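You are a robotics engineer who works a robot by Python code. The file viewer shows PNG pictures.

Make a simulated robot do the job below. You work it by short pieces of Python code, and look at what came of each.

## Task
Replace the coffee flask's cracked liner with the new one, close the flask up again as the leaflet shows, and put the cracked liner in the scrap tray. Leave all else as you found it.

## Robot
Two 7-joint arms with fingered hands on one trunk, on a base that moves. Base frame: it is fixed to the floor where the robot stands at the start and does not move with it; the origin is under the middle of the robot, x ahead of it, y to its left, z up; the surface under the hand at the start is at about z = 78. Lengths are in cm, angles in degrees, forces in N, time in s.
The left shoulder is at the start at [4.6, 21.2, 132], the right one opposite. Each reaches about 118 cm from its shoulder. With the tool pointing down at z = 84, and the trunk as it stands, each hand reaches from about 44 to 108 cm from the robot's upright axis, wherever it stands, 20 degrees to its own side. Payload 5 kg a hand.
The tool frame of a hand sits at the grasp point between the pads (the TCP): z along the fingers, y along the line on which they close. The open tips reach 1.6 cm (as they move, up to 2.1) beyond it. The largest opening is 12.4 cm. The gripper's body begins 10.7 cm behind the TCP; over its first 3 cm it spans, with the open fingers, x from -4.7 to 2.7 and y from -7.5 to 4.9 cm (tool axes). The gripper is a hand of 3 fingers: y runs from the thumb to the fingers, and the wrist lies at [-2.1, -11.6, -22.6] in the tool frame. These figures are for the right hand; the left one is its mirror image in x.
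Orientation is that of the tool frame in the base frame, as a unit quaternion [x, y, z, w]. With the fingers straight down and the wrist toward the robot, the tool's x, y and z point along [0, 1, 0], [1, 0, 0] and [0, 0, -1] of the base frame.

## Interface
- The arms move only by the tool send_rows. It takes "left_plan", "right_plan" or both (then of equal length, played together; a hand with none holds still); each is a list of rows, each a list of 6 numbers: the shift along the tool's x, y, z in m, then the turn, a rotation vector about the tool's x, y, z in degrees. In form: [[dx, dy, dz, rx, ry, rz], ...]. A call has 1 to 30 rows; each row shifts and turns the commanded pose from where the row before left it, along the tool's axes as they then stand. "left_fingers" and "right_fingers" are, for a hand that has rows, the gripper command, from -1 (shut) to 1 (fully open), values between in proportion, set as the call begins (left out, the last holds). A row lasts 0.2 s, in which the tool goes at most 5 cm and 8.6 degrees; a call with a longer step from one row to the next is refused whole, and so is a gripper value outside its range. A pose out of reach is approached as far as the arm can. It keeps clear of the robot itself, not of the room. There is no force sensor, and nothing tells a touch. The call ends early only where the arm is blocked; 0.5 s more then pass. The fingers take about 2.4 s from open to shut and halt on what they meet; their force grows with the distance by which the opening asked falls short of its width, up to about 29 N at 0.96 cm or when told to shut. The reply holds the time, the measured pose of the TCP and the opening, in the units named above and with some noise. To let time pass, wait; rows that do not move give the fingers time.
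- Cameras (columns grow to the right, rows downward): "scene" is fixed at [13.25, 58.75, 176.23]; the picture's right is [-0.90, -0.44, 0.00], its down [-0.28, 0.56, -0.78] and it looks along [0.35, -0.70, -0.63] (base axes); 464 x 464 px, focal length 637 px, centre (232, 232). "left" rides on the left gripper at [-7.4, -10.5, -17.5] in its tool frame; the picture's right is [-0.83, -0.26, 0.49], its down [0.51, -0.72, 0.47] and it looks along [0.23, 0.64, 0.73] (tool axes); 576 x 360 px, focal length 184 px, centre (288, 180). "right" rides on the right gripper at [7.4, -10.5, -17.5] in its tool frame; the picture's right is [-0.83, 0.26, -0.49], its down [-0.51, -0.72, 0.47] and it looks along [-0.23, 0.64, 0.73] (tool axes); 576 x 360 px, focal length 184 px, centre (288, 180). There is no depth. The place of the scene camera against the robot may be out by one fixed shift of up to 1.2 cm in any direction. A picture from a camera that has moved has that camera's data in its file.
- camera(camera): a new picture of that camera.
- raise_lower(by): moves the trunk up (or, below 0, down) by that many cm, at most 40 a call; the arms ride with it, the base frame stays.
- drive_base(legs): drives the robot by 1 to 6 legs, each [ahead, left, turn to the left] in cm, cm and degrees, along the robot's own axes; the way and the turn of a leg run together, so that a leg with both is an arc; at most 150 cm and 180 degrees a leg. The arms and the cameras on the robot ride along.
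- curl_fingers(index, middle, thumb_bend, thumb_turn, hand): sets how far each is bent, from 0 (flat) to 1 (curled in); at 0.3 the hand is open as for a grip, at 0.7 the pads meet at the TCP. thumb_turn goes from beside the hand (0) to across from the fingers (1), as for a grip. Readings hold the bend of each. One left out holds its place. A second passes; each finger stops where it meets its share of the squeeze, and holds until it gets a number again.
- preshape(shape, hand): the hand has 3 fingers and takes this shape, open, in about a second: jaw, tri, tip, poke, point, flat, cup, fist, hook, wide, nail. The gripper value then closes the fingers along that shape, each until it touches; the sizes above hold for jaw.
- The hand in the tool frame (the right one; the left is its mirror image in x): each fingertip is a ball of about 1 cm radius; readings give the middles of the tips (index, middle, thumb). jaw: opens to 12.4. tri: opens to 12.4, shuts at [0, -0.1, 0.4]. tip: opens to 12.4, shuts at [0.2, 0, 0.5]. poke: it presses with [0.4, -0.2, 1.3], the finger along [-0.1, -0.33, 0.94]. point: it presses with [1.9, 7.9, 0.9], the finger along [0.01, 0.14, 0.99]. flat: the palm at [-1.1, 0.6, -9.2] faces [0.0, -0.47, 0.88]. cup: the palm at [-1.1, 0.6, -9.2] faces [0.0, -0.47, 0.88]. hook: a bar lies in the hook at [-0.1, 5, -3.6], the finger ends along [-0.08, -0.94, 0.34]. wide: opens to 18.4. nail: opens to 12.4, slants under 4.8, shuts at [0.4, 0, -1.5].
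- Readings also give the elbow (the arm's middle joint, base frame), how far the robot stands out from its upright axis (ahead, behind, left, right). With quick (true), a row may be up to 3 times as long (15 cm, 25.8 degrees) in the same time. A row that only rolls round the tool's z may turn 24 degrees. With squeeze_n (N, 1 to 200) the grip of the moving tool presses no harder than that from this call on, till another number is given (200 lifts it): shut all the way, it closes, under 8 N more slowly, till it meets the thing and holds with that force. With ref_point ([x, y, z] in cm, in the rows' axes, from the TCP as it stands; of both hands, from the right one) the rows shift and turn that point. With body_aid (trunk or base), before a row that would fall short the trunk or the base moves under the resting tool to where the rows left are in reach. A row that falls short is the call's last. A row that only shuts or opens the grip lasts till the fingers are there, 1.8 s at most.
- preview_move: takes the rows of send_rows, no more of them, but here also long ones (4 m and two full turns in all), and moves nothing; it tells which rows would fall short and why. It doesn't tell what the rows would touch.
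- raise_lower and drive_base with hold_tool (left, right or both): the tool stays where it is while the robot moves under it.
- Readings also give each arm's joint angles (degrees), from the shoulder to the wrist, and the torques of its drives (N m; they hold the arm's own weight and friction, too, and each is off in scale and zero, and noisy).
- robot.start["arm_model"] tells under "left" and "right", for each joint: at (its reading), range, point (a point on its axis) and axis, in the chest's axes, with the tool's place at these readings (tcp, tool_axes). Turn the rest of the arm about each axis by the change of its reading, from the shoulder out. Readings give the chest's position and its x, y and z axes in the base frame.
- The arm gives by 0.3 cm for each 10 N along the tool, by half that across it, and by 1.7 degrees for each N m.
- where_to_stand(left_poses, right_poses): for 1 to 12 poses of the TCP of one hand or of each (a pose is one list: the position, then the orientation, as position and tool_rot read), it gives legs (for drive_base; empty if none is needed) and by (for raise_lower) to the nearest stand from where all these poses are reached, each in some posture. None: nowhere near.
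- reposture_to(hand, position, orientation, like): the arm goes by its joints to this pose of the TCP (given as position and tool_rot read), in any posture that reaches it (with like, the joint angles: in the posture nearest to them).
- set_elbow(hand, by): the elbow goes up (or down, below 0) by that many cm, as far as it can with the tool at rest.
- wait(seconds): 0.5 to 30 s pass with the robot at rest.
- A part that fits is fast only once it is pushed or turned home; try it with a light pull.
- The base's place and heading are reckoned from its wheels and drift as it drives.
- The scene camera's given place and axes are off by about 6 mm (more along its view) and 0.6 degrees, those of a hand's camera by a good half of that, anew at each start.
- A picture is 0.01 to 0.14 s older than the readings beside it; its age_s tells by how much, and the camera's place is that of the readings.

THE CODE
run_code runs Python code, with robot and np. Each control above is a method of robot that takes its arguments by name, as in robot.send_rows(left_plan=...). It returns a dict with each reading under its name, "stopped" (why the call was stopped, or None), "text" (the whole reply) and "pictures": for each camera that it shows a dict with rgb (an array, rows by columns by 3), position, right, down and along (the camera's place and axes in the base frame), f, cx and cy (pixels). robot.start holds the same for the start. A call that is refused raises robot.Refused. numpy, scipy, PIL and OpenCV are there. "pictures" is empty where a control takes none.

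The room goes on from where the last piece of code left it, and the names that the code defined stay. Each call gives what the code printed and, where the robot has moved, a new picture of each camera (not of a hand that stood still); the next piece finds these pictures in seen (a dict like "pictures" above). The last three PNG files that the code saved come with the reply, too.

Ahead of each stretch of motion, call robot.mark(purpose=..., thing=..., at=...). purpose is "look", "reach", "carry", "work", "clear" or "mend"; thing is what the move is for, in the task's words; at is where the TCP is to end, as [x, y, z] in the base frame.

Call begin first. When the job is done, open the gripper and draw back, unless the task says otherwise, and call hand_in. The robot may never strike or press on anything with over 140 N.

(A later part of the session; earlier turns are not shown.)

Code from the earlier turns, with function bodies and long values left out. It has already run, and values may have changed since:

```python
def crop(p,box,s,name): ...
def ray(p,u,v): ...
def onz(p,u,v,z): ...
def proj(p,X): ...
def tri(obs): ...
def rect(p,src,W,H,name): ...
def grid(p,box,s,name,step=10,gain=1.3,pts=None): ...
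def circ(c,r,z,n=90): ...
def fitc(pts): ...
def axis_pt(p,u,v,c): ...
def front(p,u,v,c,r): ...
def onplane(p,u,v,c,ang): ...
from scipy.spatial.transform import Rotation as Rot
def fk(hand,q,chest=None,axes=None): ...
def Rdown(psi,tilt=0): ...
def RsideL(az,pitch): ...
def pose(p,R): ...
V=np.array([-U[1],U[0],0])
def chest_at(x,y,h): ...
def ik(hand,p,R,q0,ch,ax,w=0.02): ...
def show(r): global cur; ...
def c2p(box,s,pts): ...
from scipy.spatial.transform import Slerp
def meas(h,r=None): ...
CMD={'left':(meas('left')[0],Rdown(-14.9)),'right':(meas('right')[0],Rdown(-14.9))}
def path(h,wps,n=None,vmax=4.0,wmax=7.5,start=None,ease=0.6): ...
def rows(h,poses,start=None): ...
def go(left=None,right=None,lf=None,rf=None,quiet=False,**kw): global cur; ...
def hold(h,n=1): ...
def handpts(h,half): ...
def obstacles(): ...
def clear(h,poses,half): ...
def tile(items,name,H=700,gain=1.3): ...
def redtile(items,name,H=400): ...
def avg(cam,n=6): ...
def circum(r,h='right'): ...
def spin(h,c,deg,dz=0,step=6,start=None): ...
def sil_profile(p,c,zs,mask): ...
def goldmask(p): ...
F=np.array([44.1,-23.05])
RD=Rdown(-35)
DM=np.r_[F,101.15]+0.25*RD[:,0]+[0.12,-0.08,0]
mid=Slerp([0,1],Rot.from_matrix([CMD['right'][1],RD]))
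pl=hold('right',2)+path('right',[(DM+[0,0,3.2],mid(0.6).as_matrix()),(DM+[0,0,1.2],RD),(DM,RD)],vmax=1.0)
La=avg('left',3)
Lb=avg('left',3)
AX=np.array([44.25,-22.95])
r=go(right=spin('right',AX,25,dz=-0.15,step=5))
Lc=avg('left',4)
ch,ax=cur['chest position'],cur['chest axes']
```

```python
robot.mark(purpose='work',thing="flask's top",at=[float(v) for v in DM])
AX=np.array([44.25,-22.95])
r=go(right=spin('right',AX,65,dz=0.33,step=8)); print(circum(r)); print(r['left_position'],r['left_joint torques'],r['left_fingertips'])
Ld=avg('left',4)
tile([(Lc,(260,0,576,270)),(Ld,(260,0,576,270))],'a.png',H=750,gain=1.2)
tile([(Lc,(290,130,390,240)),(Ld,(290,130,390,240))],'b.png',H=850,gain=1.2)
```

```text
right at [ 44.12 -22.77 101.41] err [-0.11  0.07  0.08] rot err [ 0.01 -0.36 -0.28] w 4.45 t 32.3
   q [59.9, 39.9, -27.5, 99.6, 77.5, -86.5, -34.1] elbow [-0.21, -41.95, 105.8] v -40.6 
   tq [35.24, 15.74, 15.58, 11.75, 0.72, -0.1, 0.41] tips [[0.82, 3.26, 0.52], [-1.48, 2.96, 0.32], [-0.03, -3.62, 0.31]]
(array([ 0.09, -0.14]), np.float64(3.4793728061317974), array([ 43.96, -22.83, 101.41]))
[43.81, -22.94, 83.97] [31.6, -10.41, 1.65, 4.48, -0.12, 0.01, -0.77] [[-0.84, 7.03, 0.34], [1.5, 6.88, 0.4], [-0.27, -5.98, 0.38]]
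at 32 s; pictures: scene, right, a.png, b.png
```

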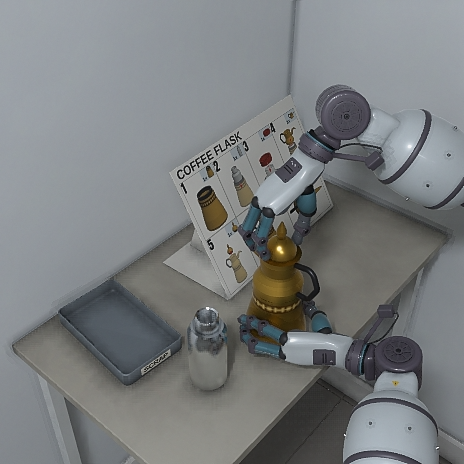

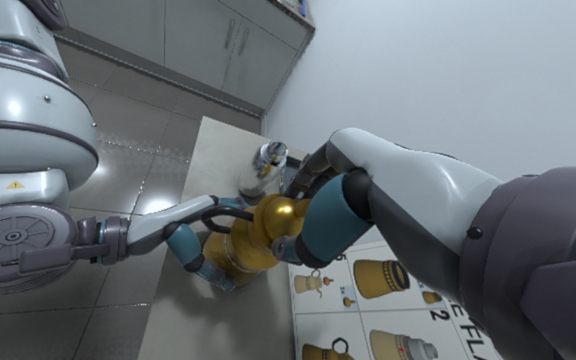

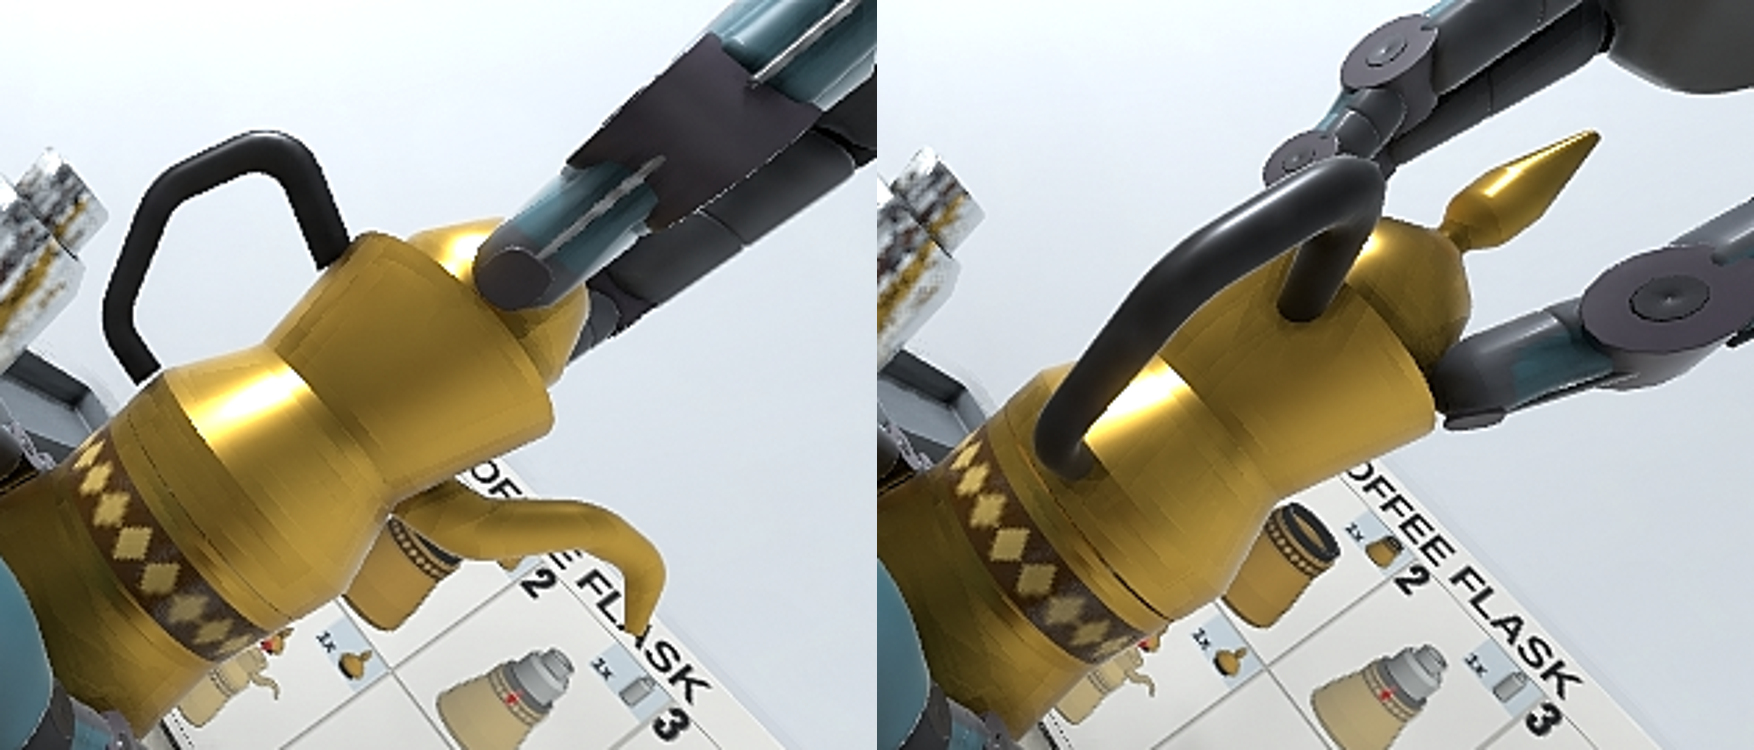

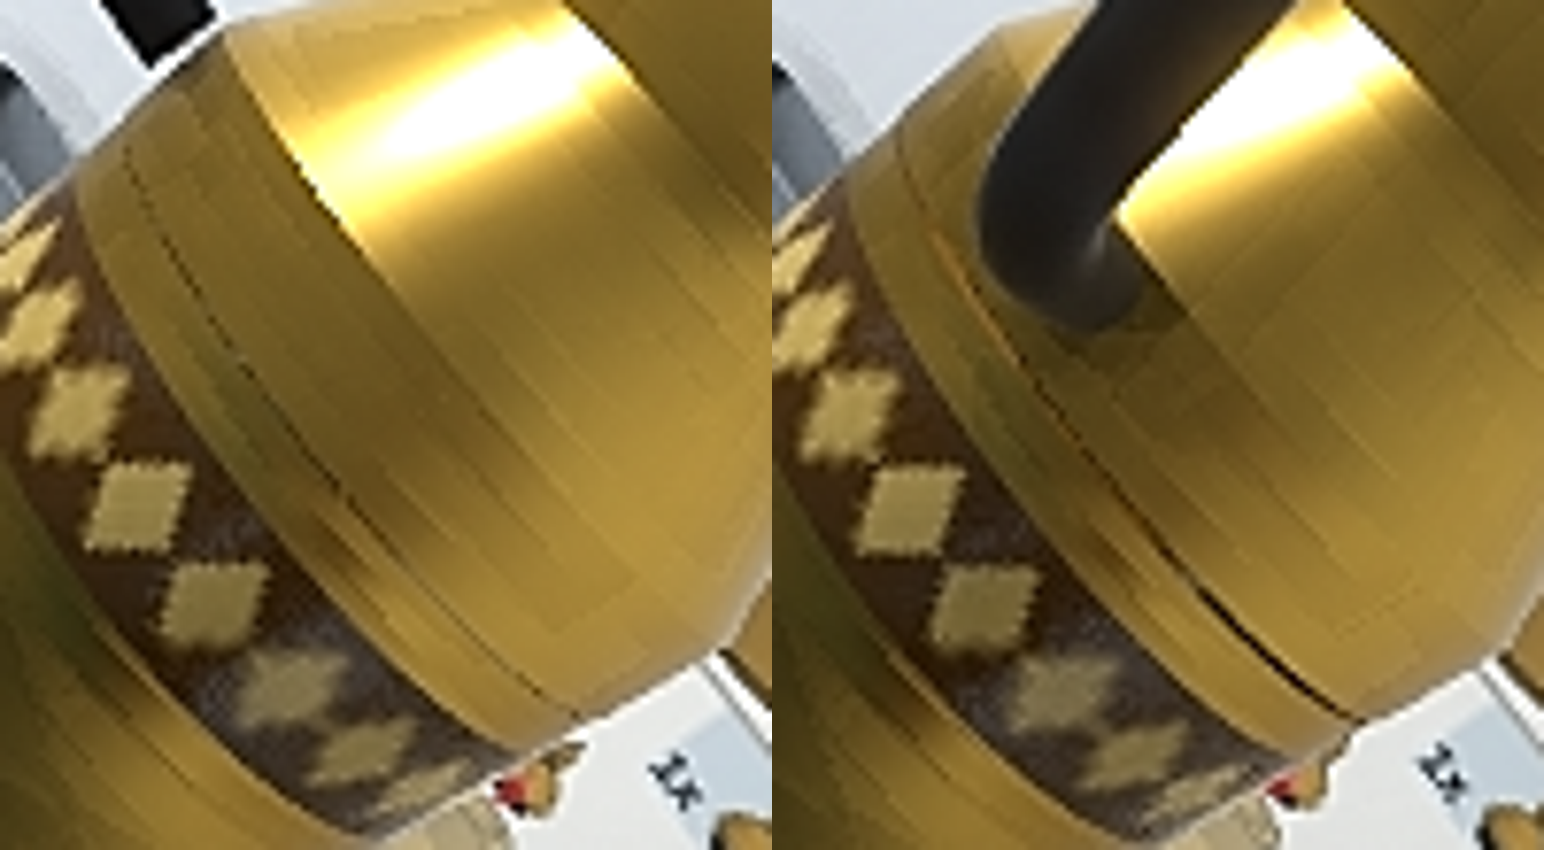

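```python
r=go(right=spin('right',AX+[-0.05,0.0],75,dz=0.04,step=8)); print(circum(r)); print(r['left_position'],r['left_joint torques'],r['left_fingertips'])
Le=avg('left',4)
tile([(Ld,(260,0,576,300)),(Le,(260,0,576,300))],'a.png',H=750,gain=1.2)
tile([(Ld,(290,130,390,240)),(Le,(290,130,390,240))],'b.png',H=850,gain=1.2)
```

```text
right at [ 44.05 -22.64 101.85] err [-0.05  0.26  0.48] rot err [ 0.52 -0.42  0.24] w 4.77 t 34.7
   q [85.6, 36.6, -60.4, 76.7, 105.5, -110.5, -101.6] elbow [10.54, -41.25, 117.74] v -37.2 
   tq [40.49, 9.23, 13.78, 4.84, -0.52, -1.13, 0.3] tips [[0.82, 3.26, 0.52], [-1.64, 3.14, 0.43], [-0.03, -3.75, 0.39]]
(array([-0.25, -0.17]), np.float64(3.589183117491449), array([ 44.35, -22.61, 101.85]))
[43.78, -22.99, 83.96] [31.04, -9.66, 2.45, 4.63, -0.26, -0.25, -0.75] [[-0.84, 7.03, 0.34], [1.5, 6.88, 0.4], [-0.27, -5.98, 0.38]]
at 35 s; pictures: scene, right, a.png, b.png
```

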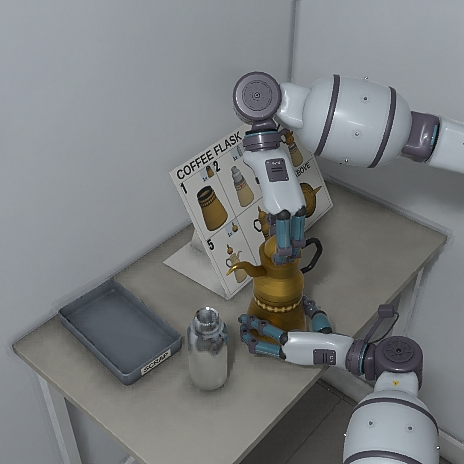

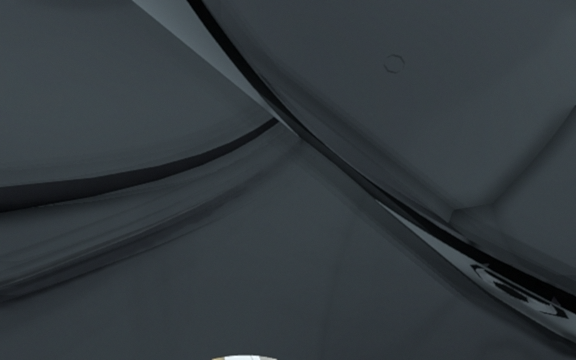

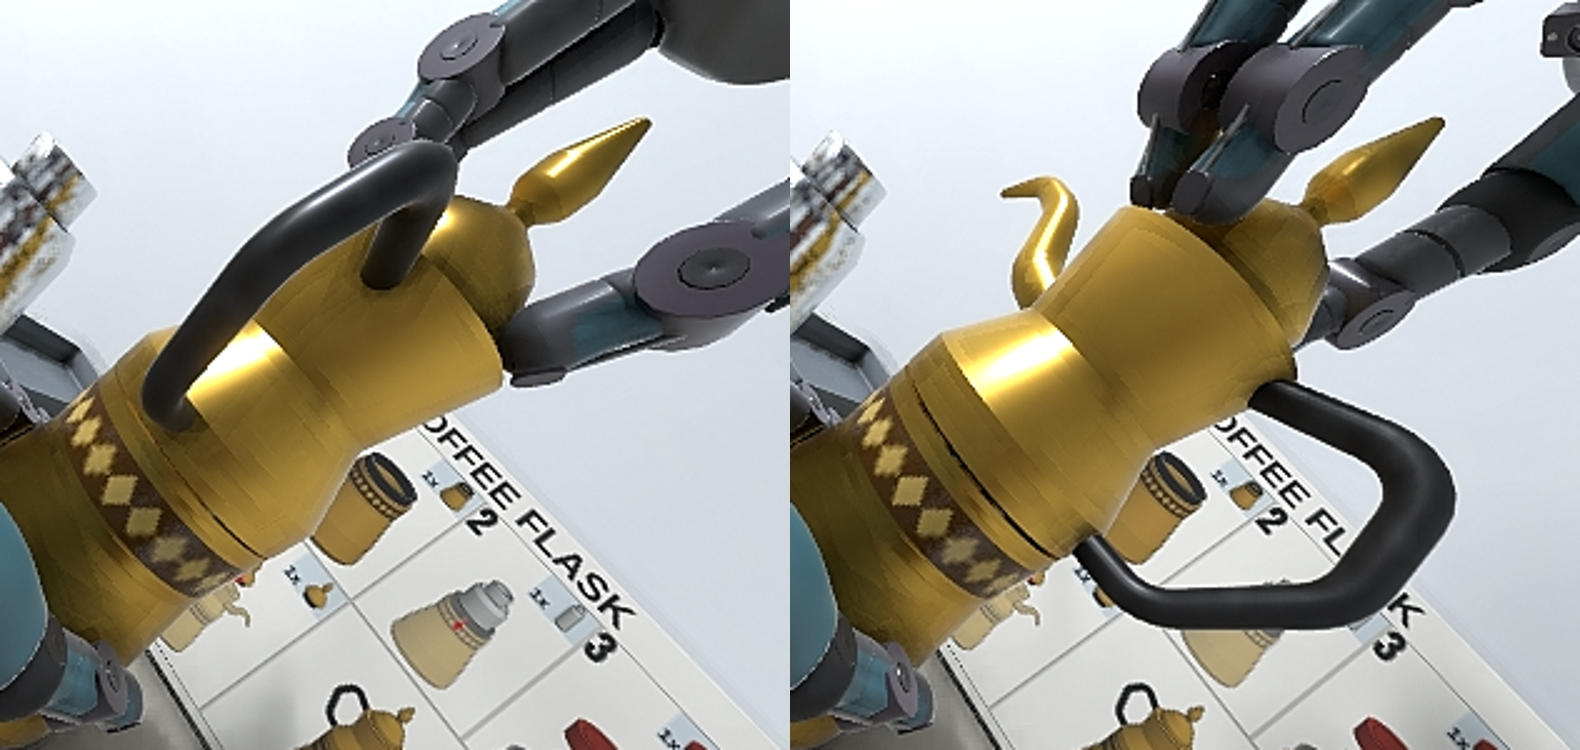

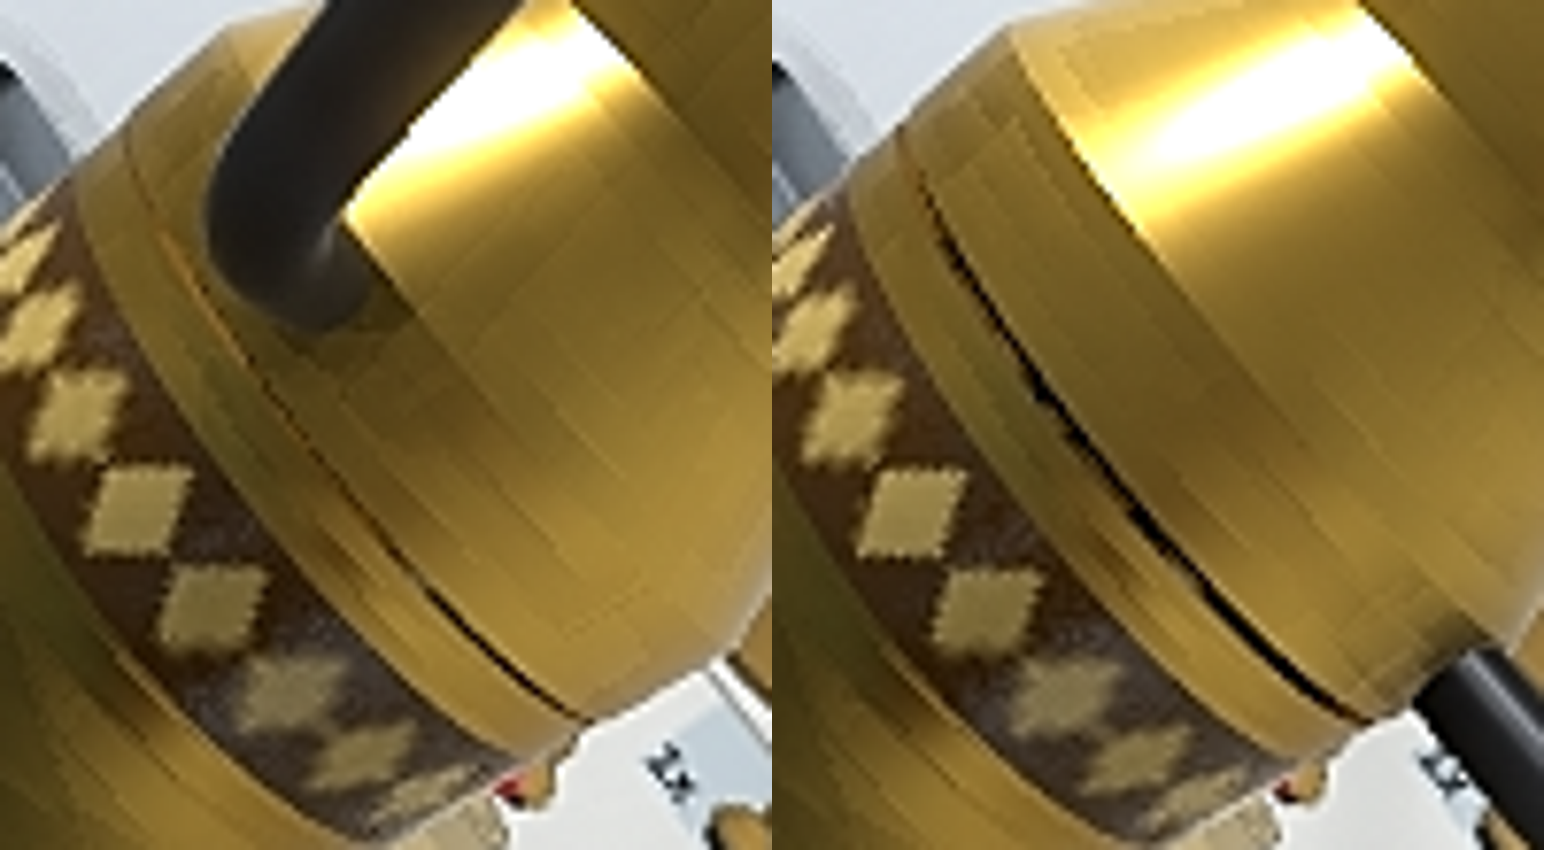

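```python
def psi_of(R): return np.degrees(np.arctan2(R[1,1],R[0,1]))
def roll_to(psi0,psi1,p,step):
    n=int(np.ceil(abs(psi1-psi0)/step)); return [(np.array(p,float),Rdown(psi0+(psi1-psi0)*i/n)) for i in range(1,n+1)]
AXc=np.array([44.2,-22.92])
p0=CMD['right'][0]; ps=psi_of(CMD['right'][1]); print(ps)
up=np.r_[AXc,102.9]
pl=hold('right',2)+[(p0+(up-p0)*0.5,Rdown(ps-4)),(up,Rdown(ps-12))]+roll_to(ps-12,-15,up,15)
pl+=[(np.r_[AXc,z],Rdown(a)) for z,a in[(102.3,-23),(101.3,-31),(100.2,-38),(99.5,-42),(99.2,-43)]]
robot.mark(purpose='reach',thing="flask's top",at=[*map(float,AXc),99.2])
r=go(right=pl,rf=0.62)
Lf=avg('left',3)
tile([(Lf,(260,0,576,300))],'a.png',H=900,gain=1.2)
```

```text
130.0
right at [ 44.16 -22.86  99.12] err [-0.04  0.06 -0.08] rot err [0.11 0.05 0.03] w 10.07 t 40.9
   q [77.2, 47.2, -64.1, 115.0, 34.4, -97.7, 83.5] elbow [2.0, -45.99, 115.11] v -44.0 
   tq [35.72, 9.61, 19.16, 6.58, -1.28, 0.13, 0.22] tips [[0.92, 5.93, 0.5], [-1.56, 5.97, 0.38], [-0.02, -6.24, 0.39]]
at 41 s; pictures: scene, right, a.png
```

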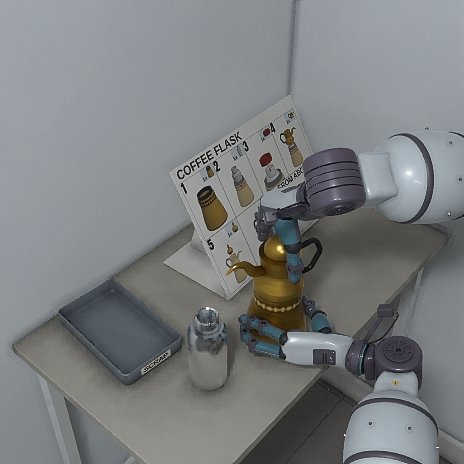

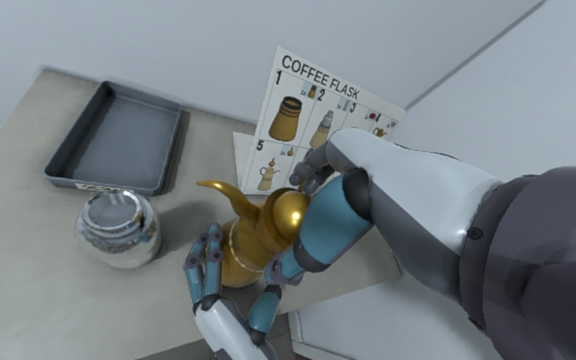

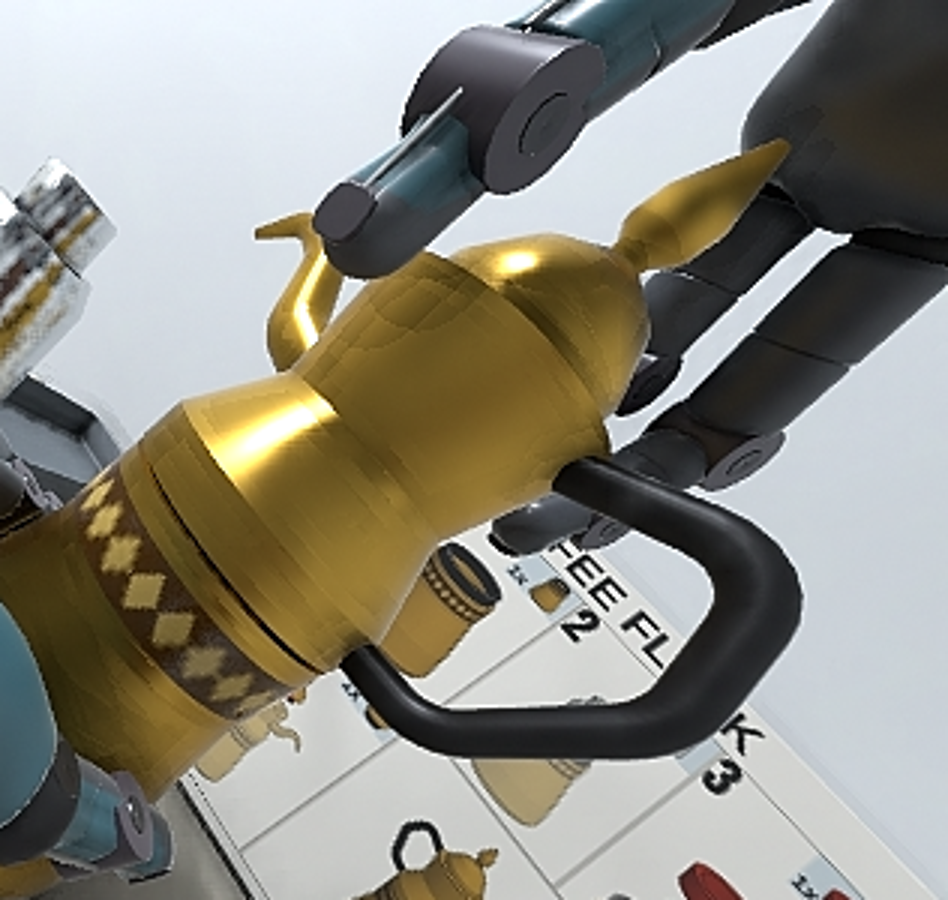

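```python
r=go(right=hold('right'),rf=-1); print(circum(r))
robot.mark(purpose='work',thing="flask's top",at=[*map(float,AXc),99.7])
Lg0=avg('left',3)
r=go(right=spin('right',AXc,75,dz=0.4,step=8.4)); print(circum(r)); print(r['left_position'],r['left_joint torques'],r['left_fingertips'])
Lg=avg('left',4)
tile([(Lg0,(260,0,576,300)),(Lg,(260,0,576,300))],'a.png',H=750,gain=1.2)
tile([(Lg0,(290,130,390,240)),(Lg,(290,130,390,240))],'b.png',H=850,gain=1.2)
```

```text
right at [ 44.26 -22.91  99.12] err [ 0.06  0.01 -0.08] rot err [0.11 0.05 0.03] w 6.29 t 43.1
   q [77.1, 47.2, -64.1, 115.0, 34.4, -97.7, 83.5] elbow [2.0, -45.99, 115.11] v -44.0 
   tq [38.06, 9.05, 20.31, 6.38, -1.74, 0.14, 0.27] tips [[0.91, 4.18, 0.42], [-1.6, 3.92, 0.47], [-0.05, -4.67, 0.44]]
(array([ 0.1 , -0.21]), np.float64(4.463607609635374), array([ 44.17, -22.7 ,  99.12]))
right at [ 44.29 -23.04  99.31] err [ 0.09 -0.12 -0.29] rot err [-0.16 -0.04  0.1 ] w 6.23 t 45.4
   q [79.8, 57.3, -65.0, 106.5, 76.5, -57.4, -1.8] elbow [-4.05, -50.05, 119.63] v -49.4 
   tq [40.99, 14.49, 24.91, 6.14, -0.18, 1.87, 0.23] tips [[0.91, 4.18, 0.42], [-1.6, 3.92, 0.47], [0.08, -4.64, 0.39]]
(array([ 0.09, -0.19]), np.float64(4.447717677734319), array([ 44.08, -23.06,  99.31]))
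[43.93, -22.97, 83.97] [29.9, -9.74, 2.14, 4.95, -0.07, -0.47, -0.7] [[-0.83, 6.97, 0.51], [1.38, 6.68, 0.53], [-0.2, -6.16, 0.4]]
at 45 s; pictures: scene, right, a.png, b.png
```

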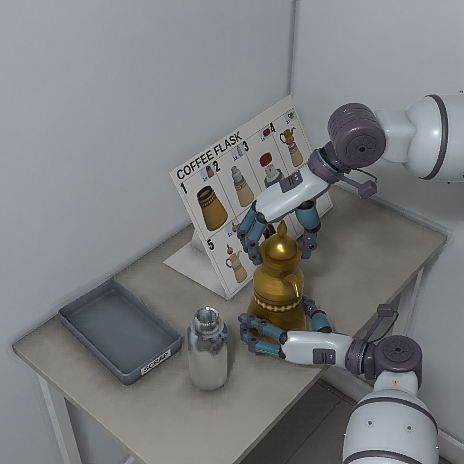

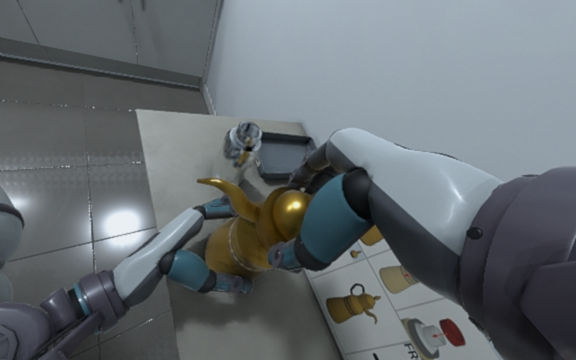

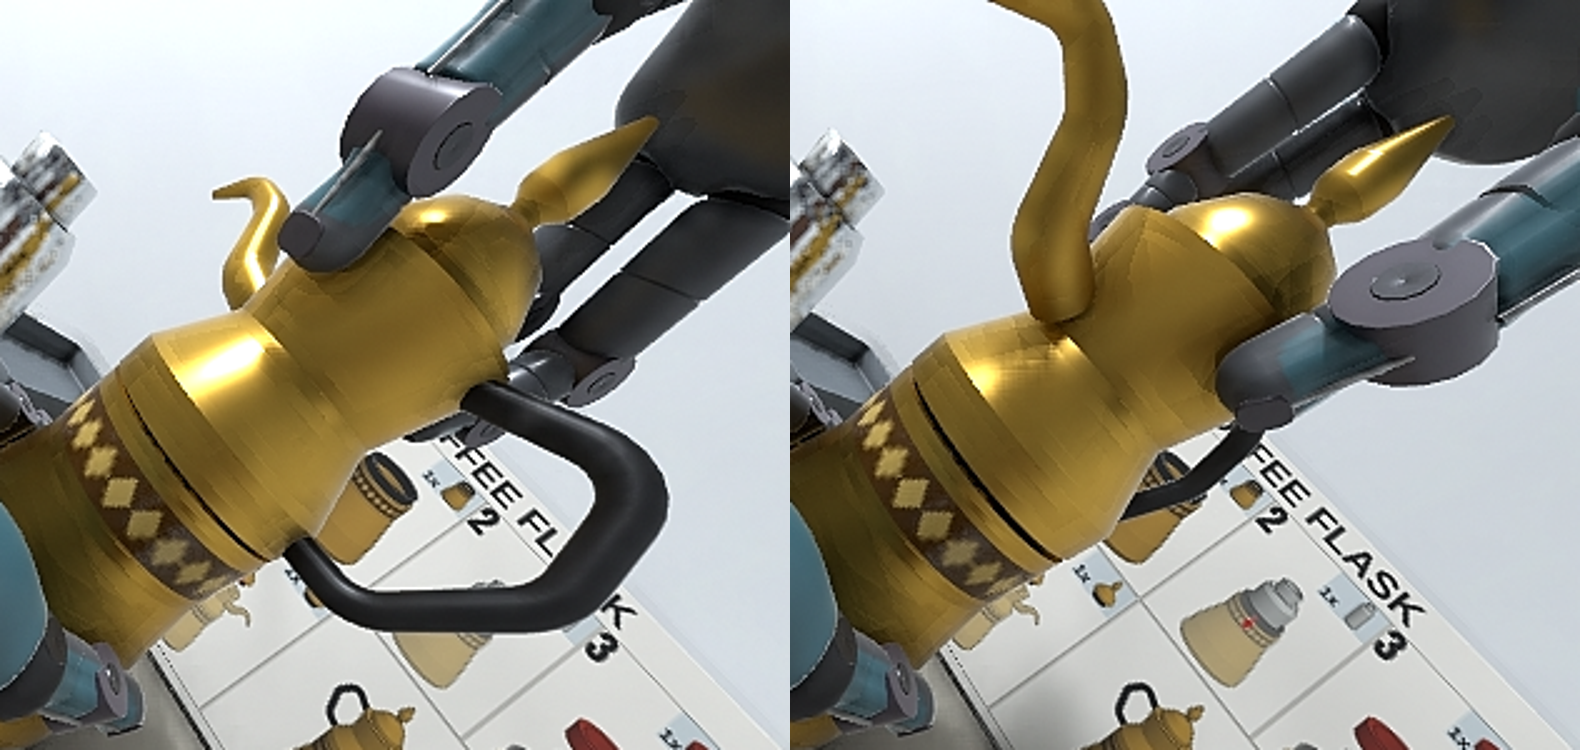

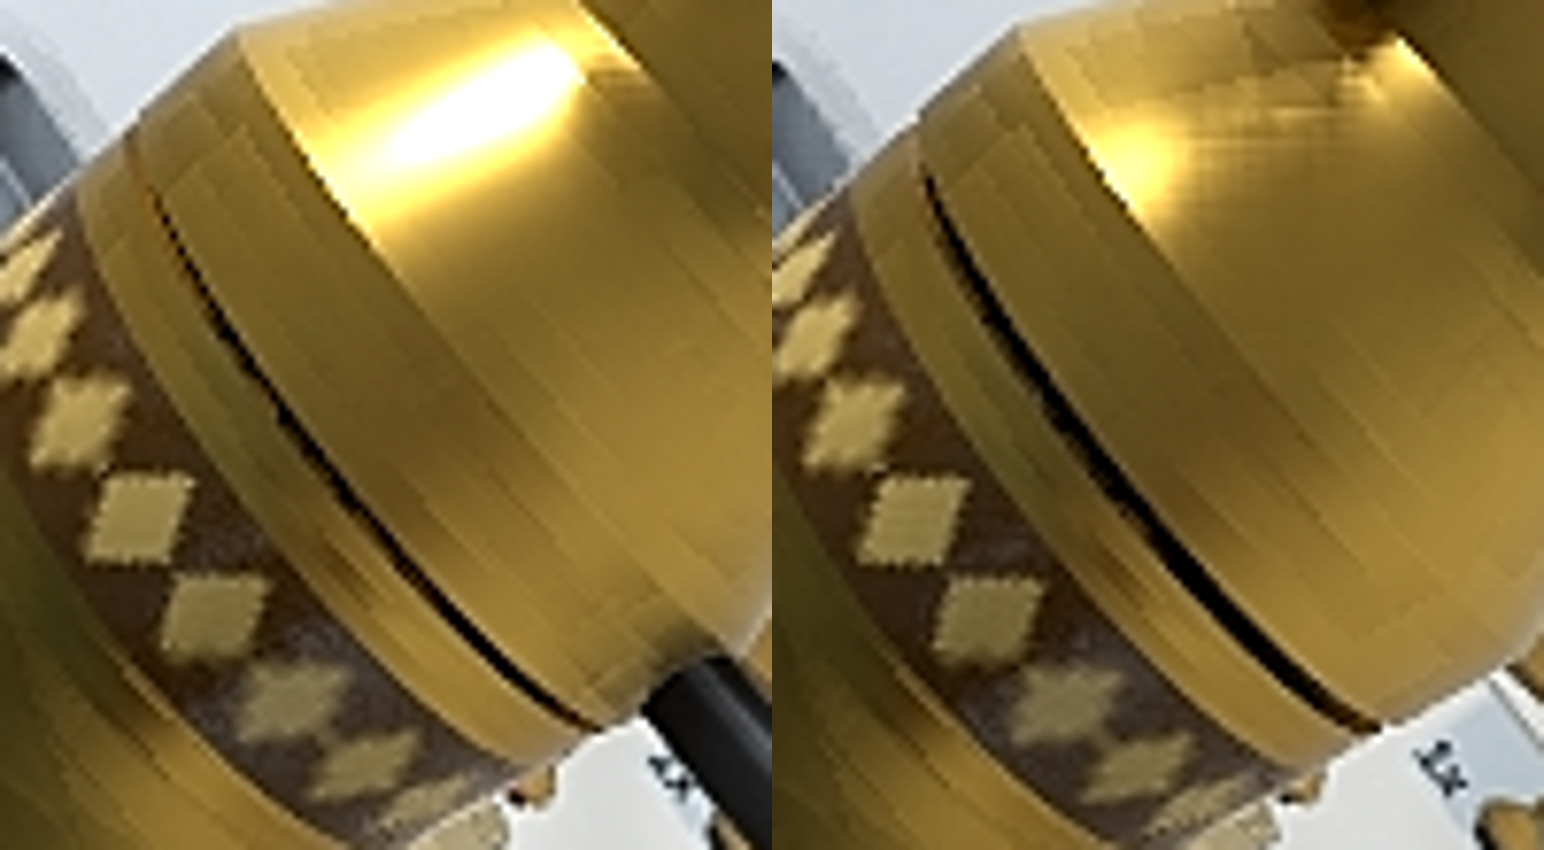

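```python
r=go(right=spin('right',AXc,85,dz=0.12,step=8.5)); print(circum(r)); print(r['left_position'],r['left_joint torques'],r['left_fingertips'])
Lh=avg('left',4)
tile([(Lg,(260,0,576,300)),(Lh,(260,0,576,300))],'a.png',H=750,gain=1.2)
tile([(Lg,(290,130,390,240)),(Lh,(290,130,390,240))],'b.png',H=850,gain=1.2)
```

```text
right at [ 44.11 -22.9   99.34] err [-0.09  0.02 -0.38] rot err [ 0.45  0.11 -0.04] w 6.05 t 47.8
   q [86.9, 40.5, -66.6, 78.2, 109.6, -98.9, -93.6] elbow [8.47, -43.48, 119.11] v -39.9 
   tq [50.55, 7.48, 23.46, 6.94, 1.28, -0.33, 0.28] tips [[0.91, 4.18, 0.42], [-1.59, 4.01, 0.54], [0.08, -4.54, 0.39]]
(array([-0.05, -0.13]), np.float64(4.414145369775341), array([ 44.22, -22.99,  99.34]))
[44.08, -23.09, 83.93] [26.75, -9.18, 0.44, 4.95, 0.01, -0.49, -0.73] [[-1.01, 6.96, 0.48], [1.38, 6.68, 0.53], [-0.2, -6.16, 0.4]]
at 48 s; pictures: scene, right, a.png, b.png
```

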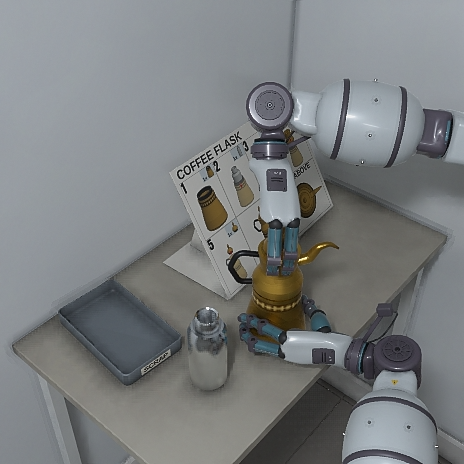

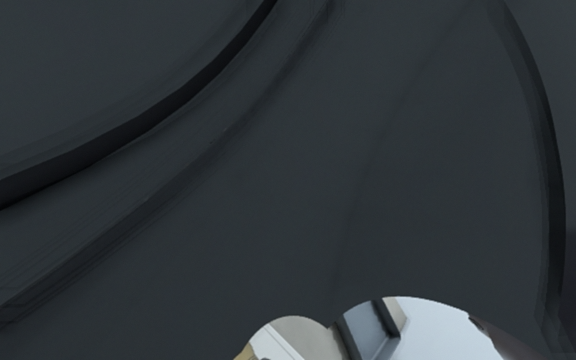

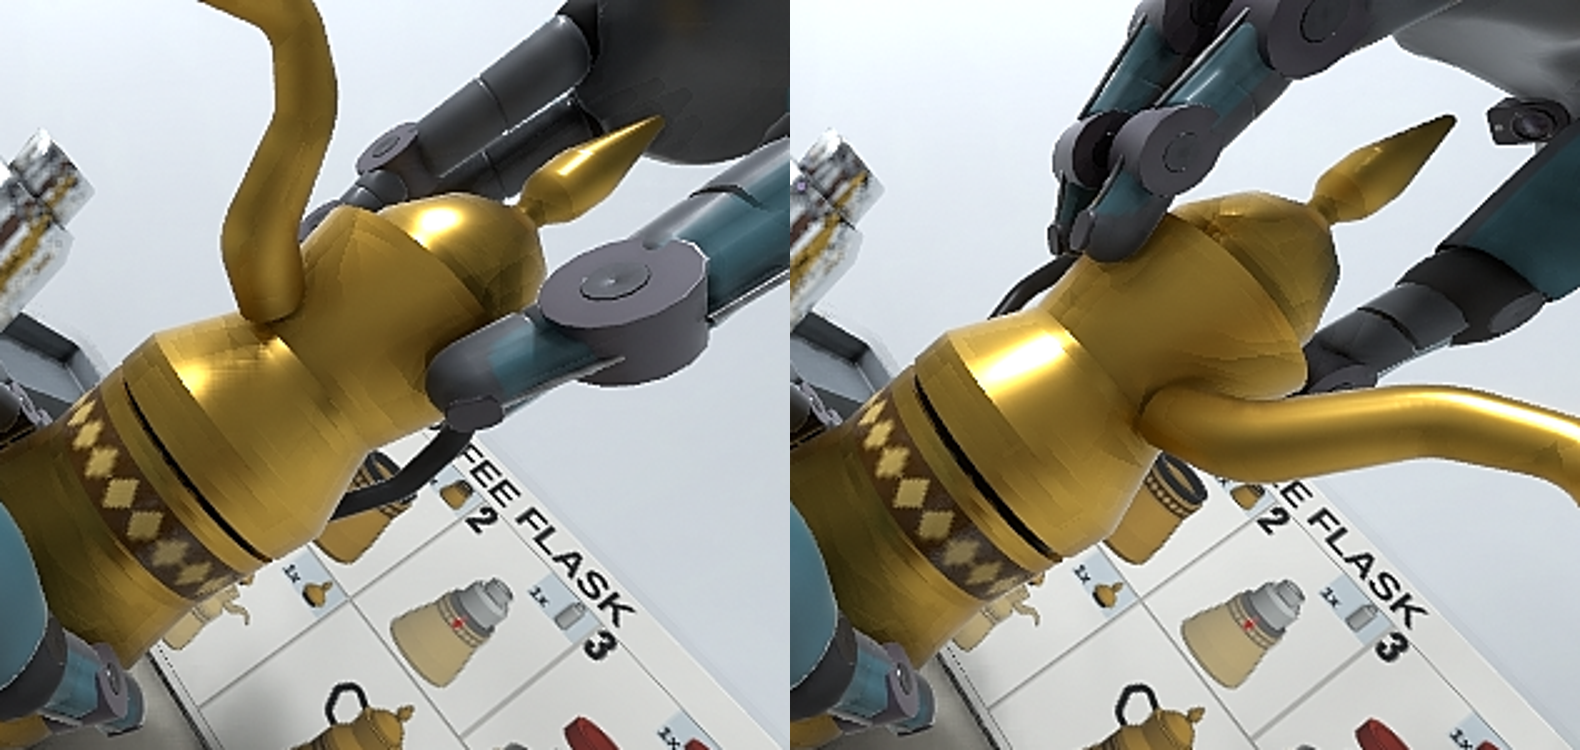

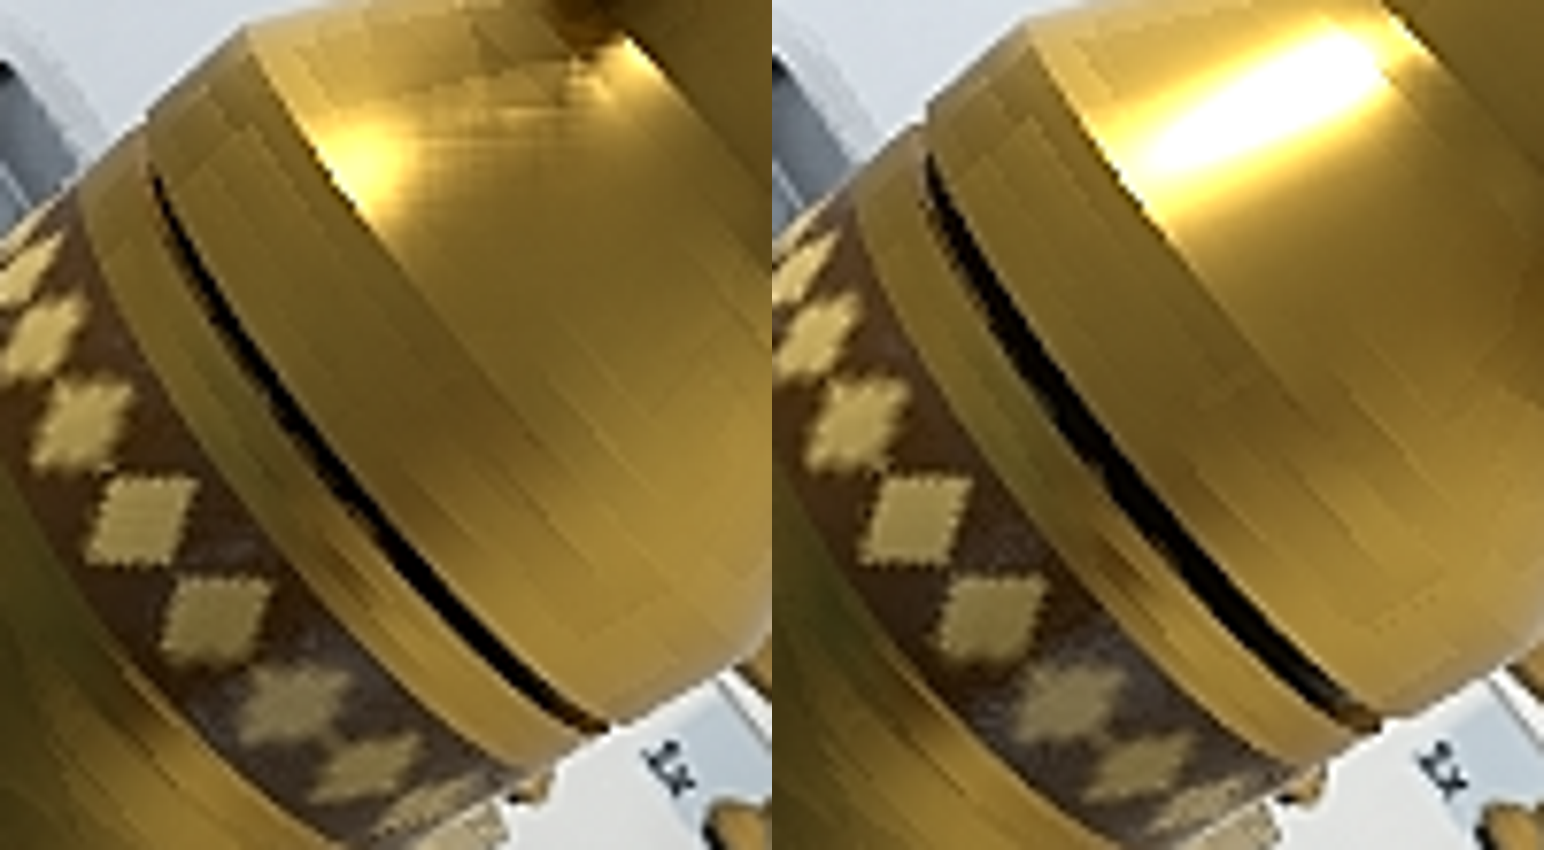

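```python
def swing_back(psi_end,zgrip,zup=103.1):
    p0=CMD['right'][0]; ps=psi_of(CMD['right'][1]); sg=np.sign(psi_end-ps)
    pl=hold('right',3)+[(np.r_[AXc,p0[2]+(zup-p0[2])*f],Rdown(ps+sg*a)) for f,a in[(0.25,3),(0.65,9),(1,17)]]
    pl+=roll_to(ps+sg*17,psi_end-sg*28,np.r_[AXc,zup],16)
    pl+=[(np.r_[AXc,zup+(zgrip-zup)*f],Rdown(psi_end-sg*a)) for f,a in[(0.15,20),(0.45,12),(0.75,5),(0.93,1),(1,0)]]
    return pl
robot.mark(purpose='reach',thing="flask's top",at=[*map(float,AXc),99.35])
r=go(right=swing_back(-50,99.35),rf=0.62)
r=go(right=hold('right'),rf=-1); print(circum(r))
robot.mark(purpose='work',thing="flask's top",at=[*map(float,AXc),99.8])
Li0=avg('left',3)
r=go(right=spin('right',AXc,68,dz=0.45,step=8.5)); print(circum(r)); print(r['left_position'],r['left_joint torques'],r['left_fingertips'])
Li=avg('left',4)
tile([(Li0,(260,0,576,300)),(Li,(260,0,576,300))],'a.png',H=750,gain=1.2)
tile([(Li0,(290,130,390,240)),(Li,(290,130,390,240))],'b.png',H=850,gain=1.2)
```

```text
right at [ 44.16 -22.79  99.36] err [-0.04  0.13  0.01] rot err [ 0.    0.   -0.01] w 10.0 t 53.4
   q [80.8, 46.4, -68.5, 114.2, 35.7, -101.5, 91.6] elbow [3.34, -45.9, 116.69] v -43.6 
   tq [37.19, 8.1, 20.14, 6.36, -1.45, -0.09, 0.25] tips [[0.85, 6.05, 0.47], [-1.61, 5.97, 0.53], [0.02, -6.18, 0.3]]
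right at [ 44.12 -22.82  99.32] err [-0.08  0.1  -0.03] rot err [-0.11 -0.04 -0.01] w 6.22 t 55.6
   q [80.8, 46.4, -68.6, 114.2, 35.6, -101.6, 91.6] elbow [3.34, -45.9, 116.69] v -43.6 
   tq [37.92, 6.92, 20.25, 7.77, -1.64, 0.09, 0.39] tips [[0.92, 4.35, 0.57], [-1.52, 4.08, 0.48], [-0.01, -4.37, 0.31]]
(array([0.16, 0.02]), np.float64(4.394475833382978), array([ 44.26, -22.73,  99.32]))
right at [ 44.25 -22.89  99.31] err [ 0.05  0.03 -0.49] rot err [-0.12  0.23 -0.18] w 6.1 t 57.6
   q [82.4, 58.4, -69.6, 110.5, 64.9, -57.4, 19.8] elbow [-4.49, -50.65, 121.09] v -50.1 
   tq [40.93, 11.74, 27.51, 6.7, -0.6, 2.49, 0.3] tips [[0.84, 4.12, 0.49], [-1.6, 4.03, 0.44], [0.25, -4.37, 0.41]]
(array([-0.23, -0.07]), np.float64(4.325044141588128), array([ 44.25, -23.13,  99.31]))
[44.03, -23.01, 83.94] [29.11, -10.72, 0.5, 4.71, 0.18, -0.1, -0.85] [[-0.91, 6.89, 0.53], [1.38, 6.68, 0.53], [-0.2, -6.16, 0.4]]
at 58 s; pictures: scene, right, a.png, b.png
```

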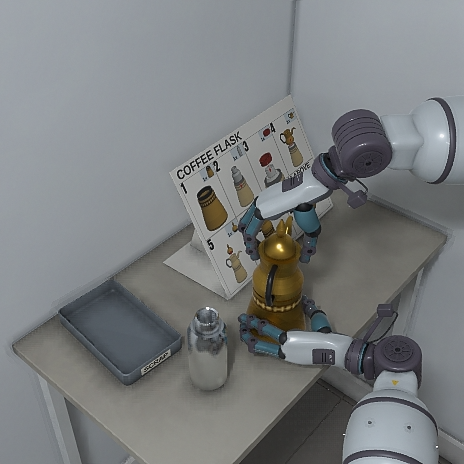

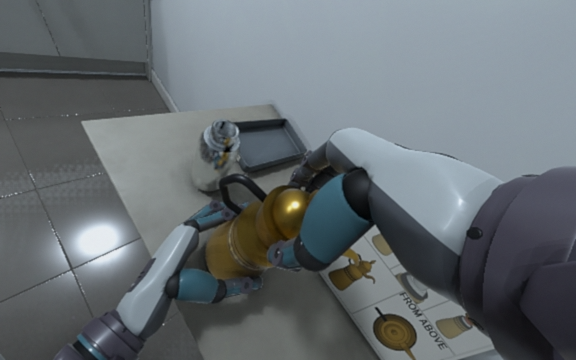

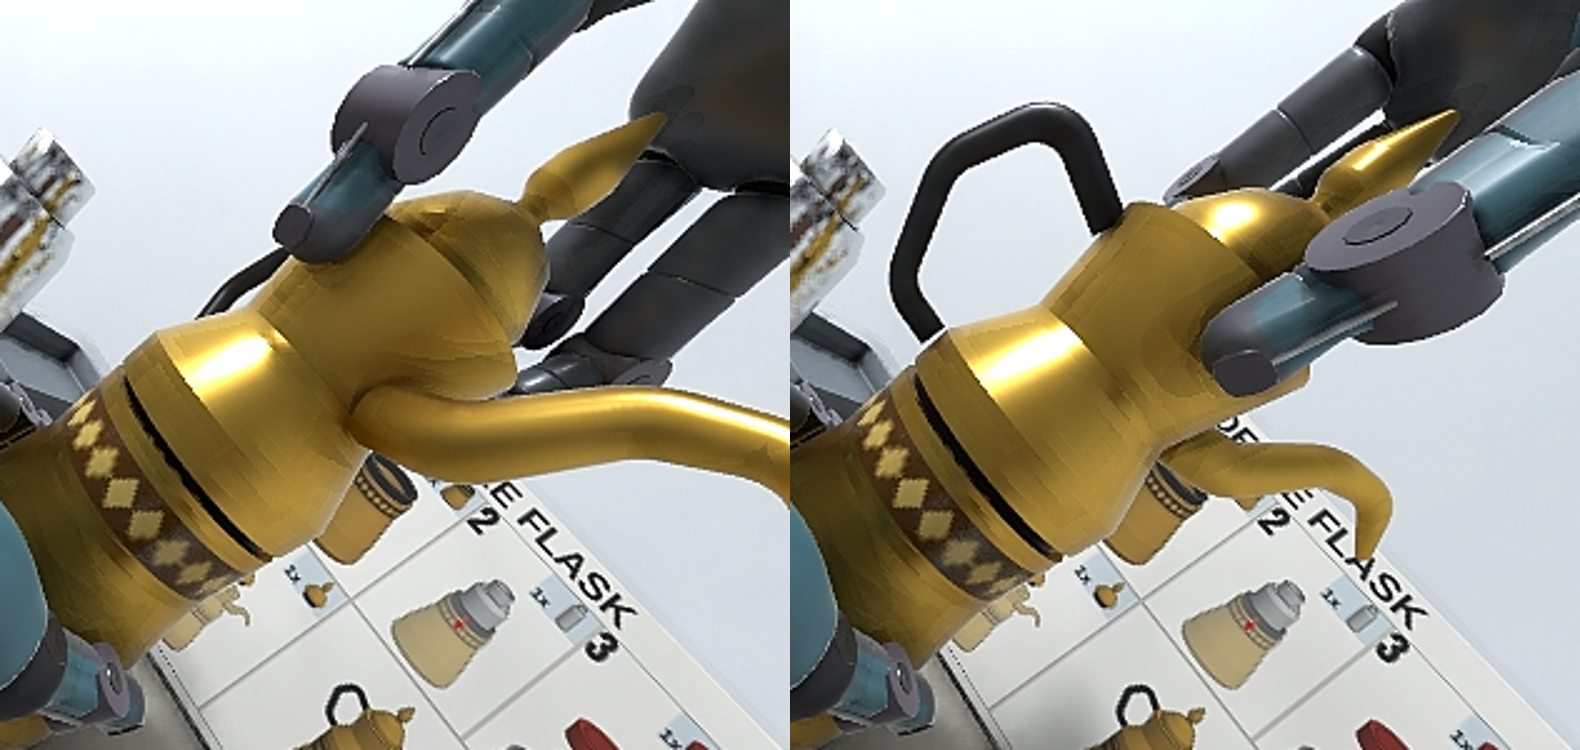

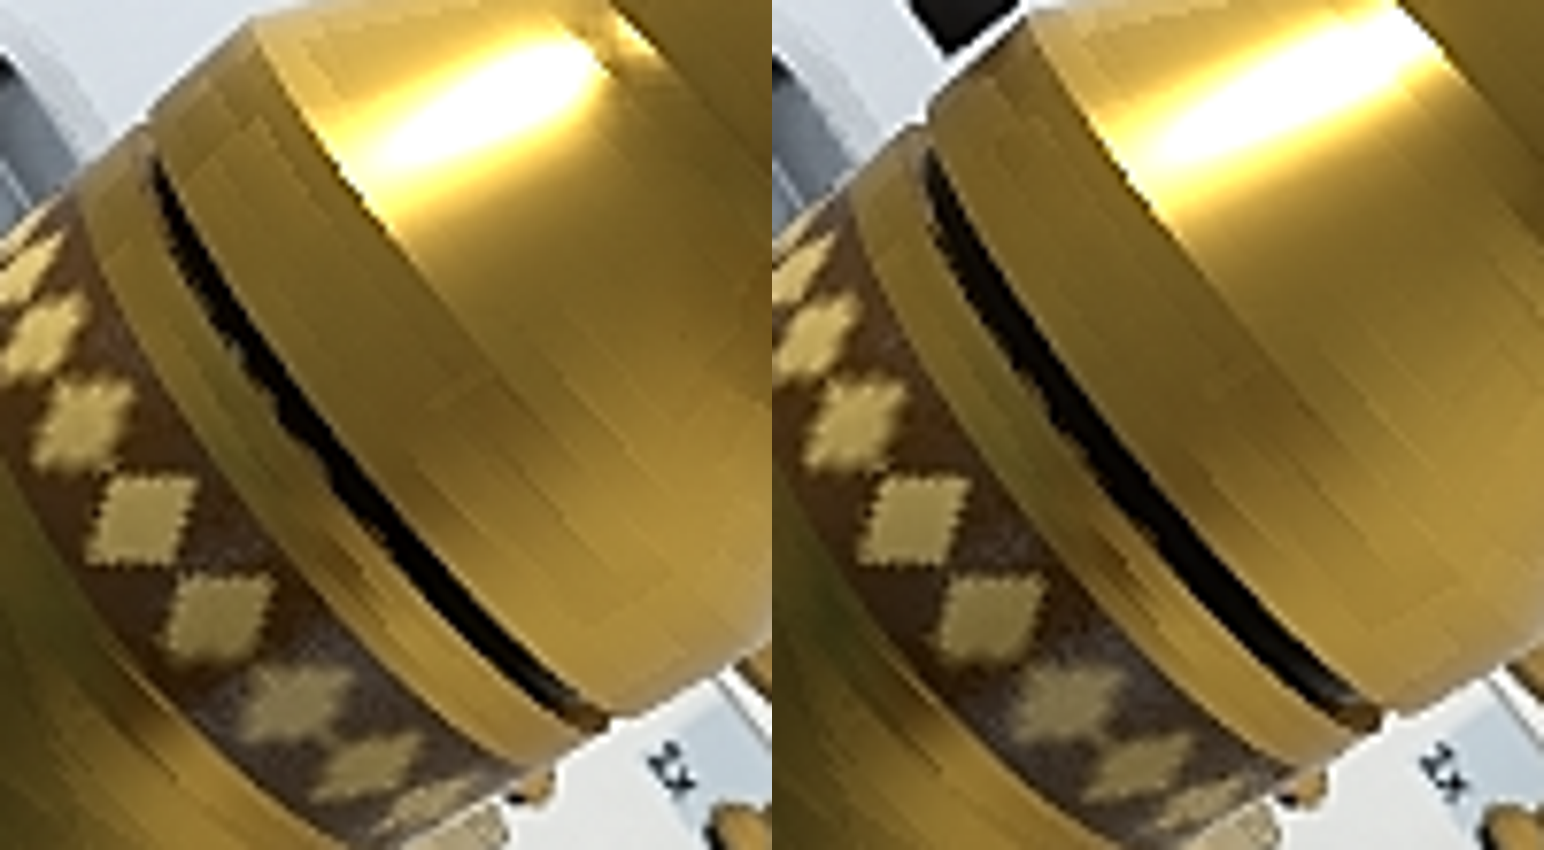

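```python
r=go(right=spin('right',AXc,95,dz=0.05,step=8.5)); print(circum(r)); print(r['left_position'],r['left_joint torques'],r['left_fingertips'])
Lj=avg('left',4)
tile([(Li,(260,0,576,300)),(Lj,(260,0,576,300))],'a.png',H=750,gain=1.2)
tile([(Li,(290,130,390,240)),(Lj,(290,130,390,240))],'b.png',H=850,gain=1.2)
```

```text
right at [ 44.22 -22.84  99.56] err [ 0.02  0.08 -0.29] rot err [ 0.36 -0.04 -0.04] w 6.05 t 60.4
   q [87.9, 41.9, -68.7, 79.2, 111.1, -95.4, -90.7] elbow [7.92, -44.15, 120.01] v -40.7 
   tq [50.84, 6.64, 24.08, 6.59, 2.26, -0.33, 0.31] tips [[0.84, 4.12, 0.49], [-1.67, 4.05, 0.48], [0.1, -4.43, 0.35]]
(array([-0.3 , -0.09]), np.float64(4.359783120675419), array([ 44.53, -22.81,  99.56]))
[44.03, -23.0, 83.94] [28.53, -9.9, 0.52, 3.84, 0.26, -0.11, -0.86] [[-0.91, 6.89, 0.53], [1.38, 6.68, 0.53], [-0.2, -6.16, 0.4]]
at 60 s; pictures: scene, right, a.png, b.png
```

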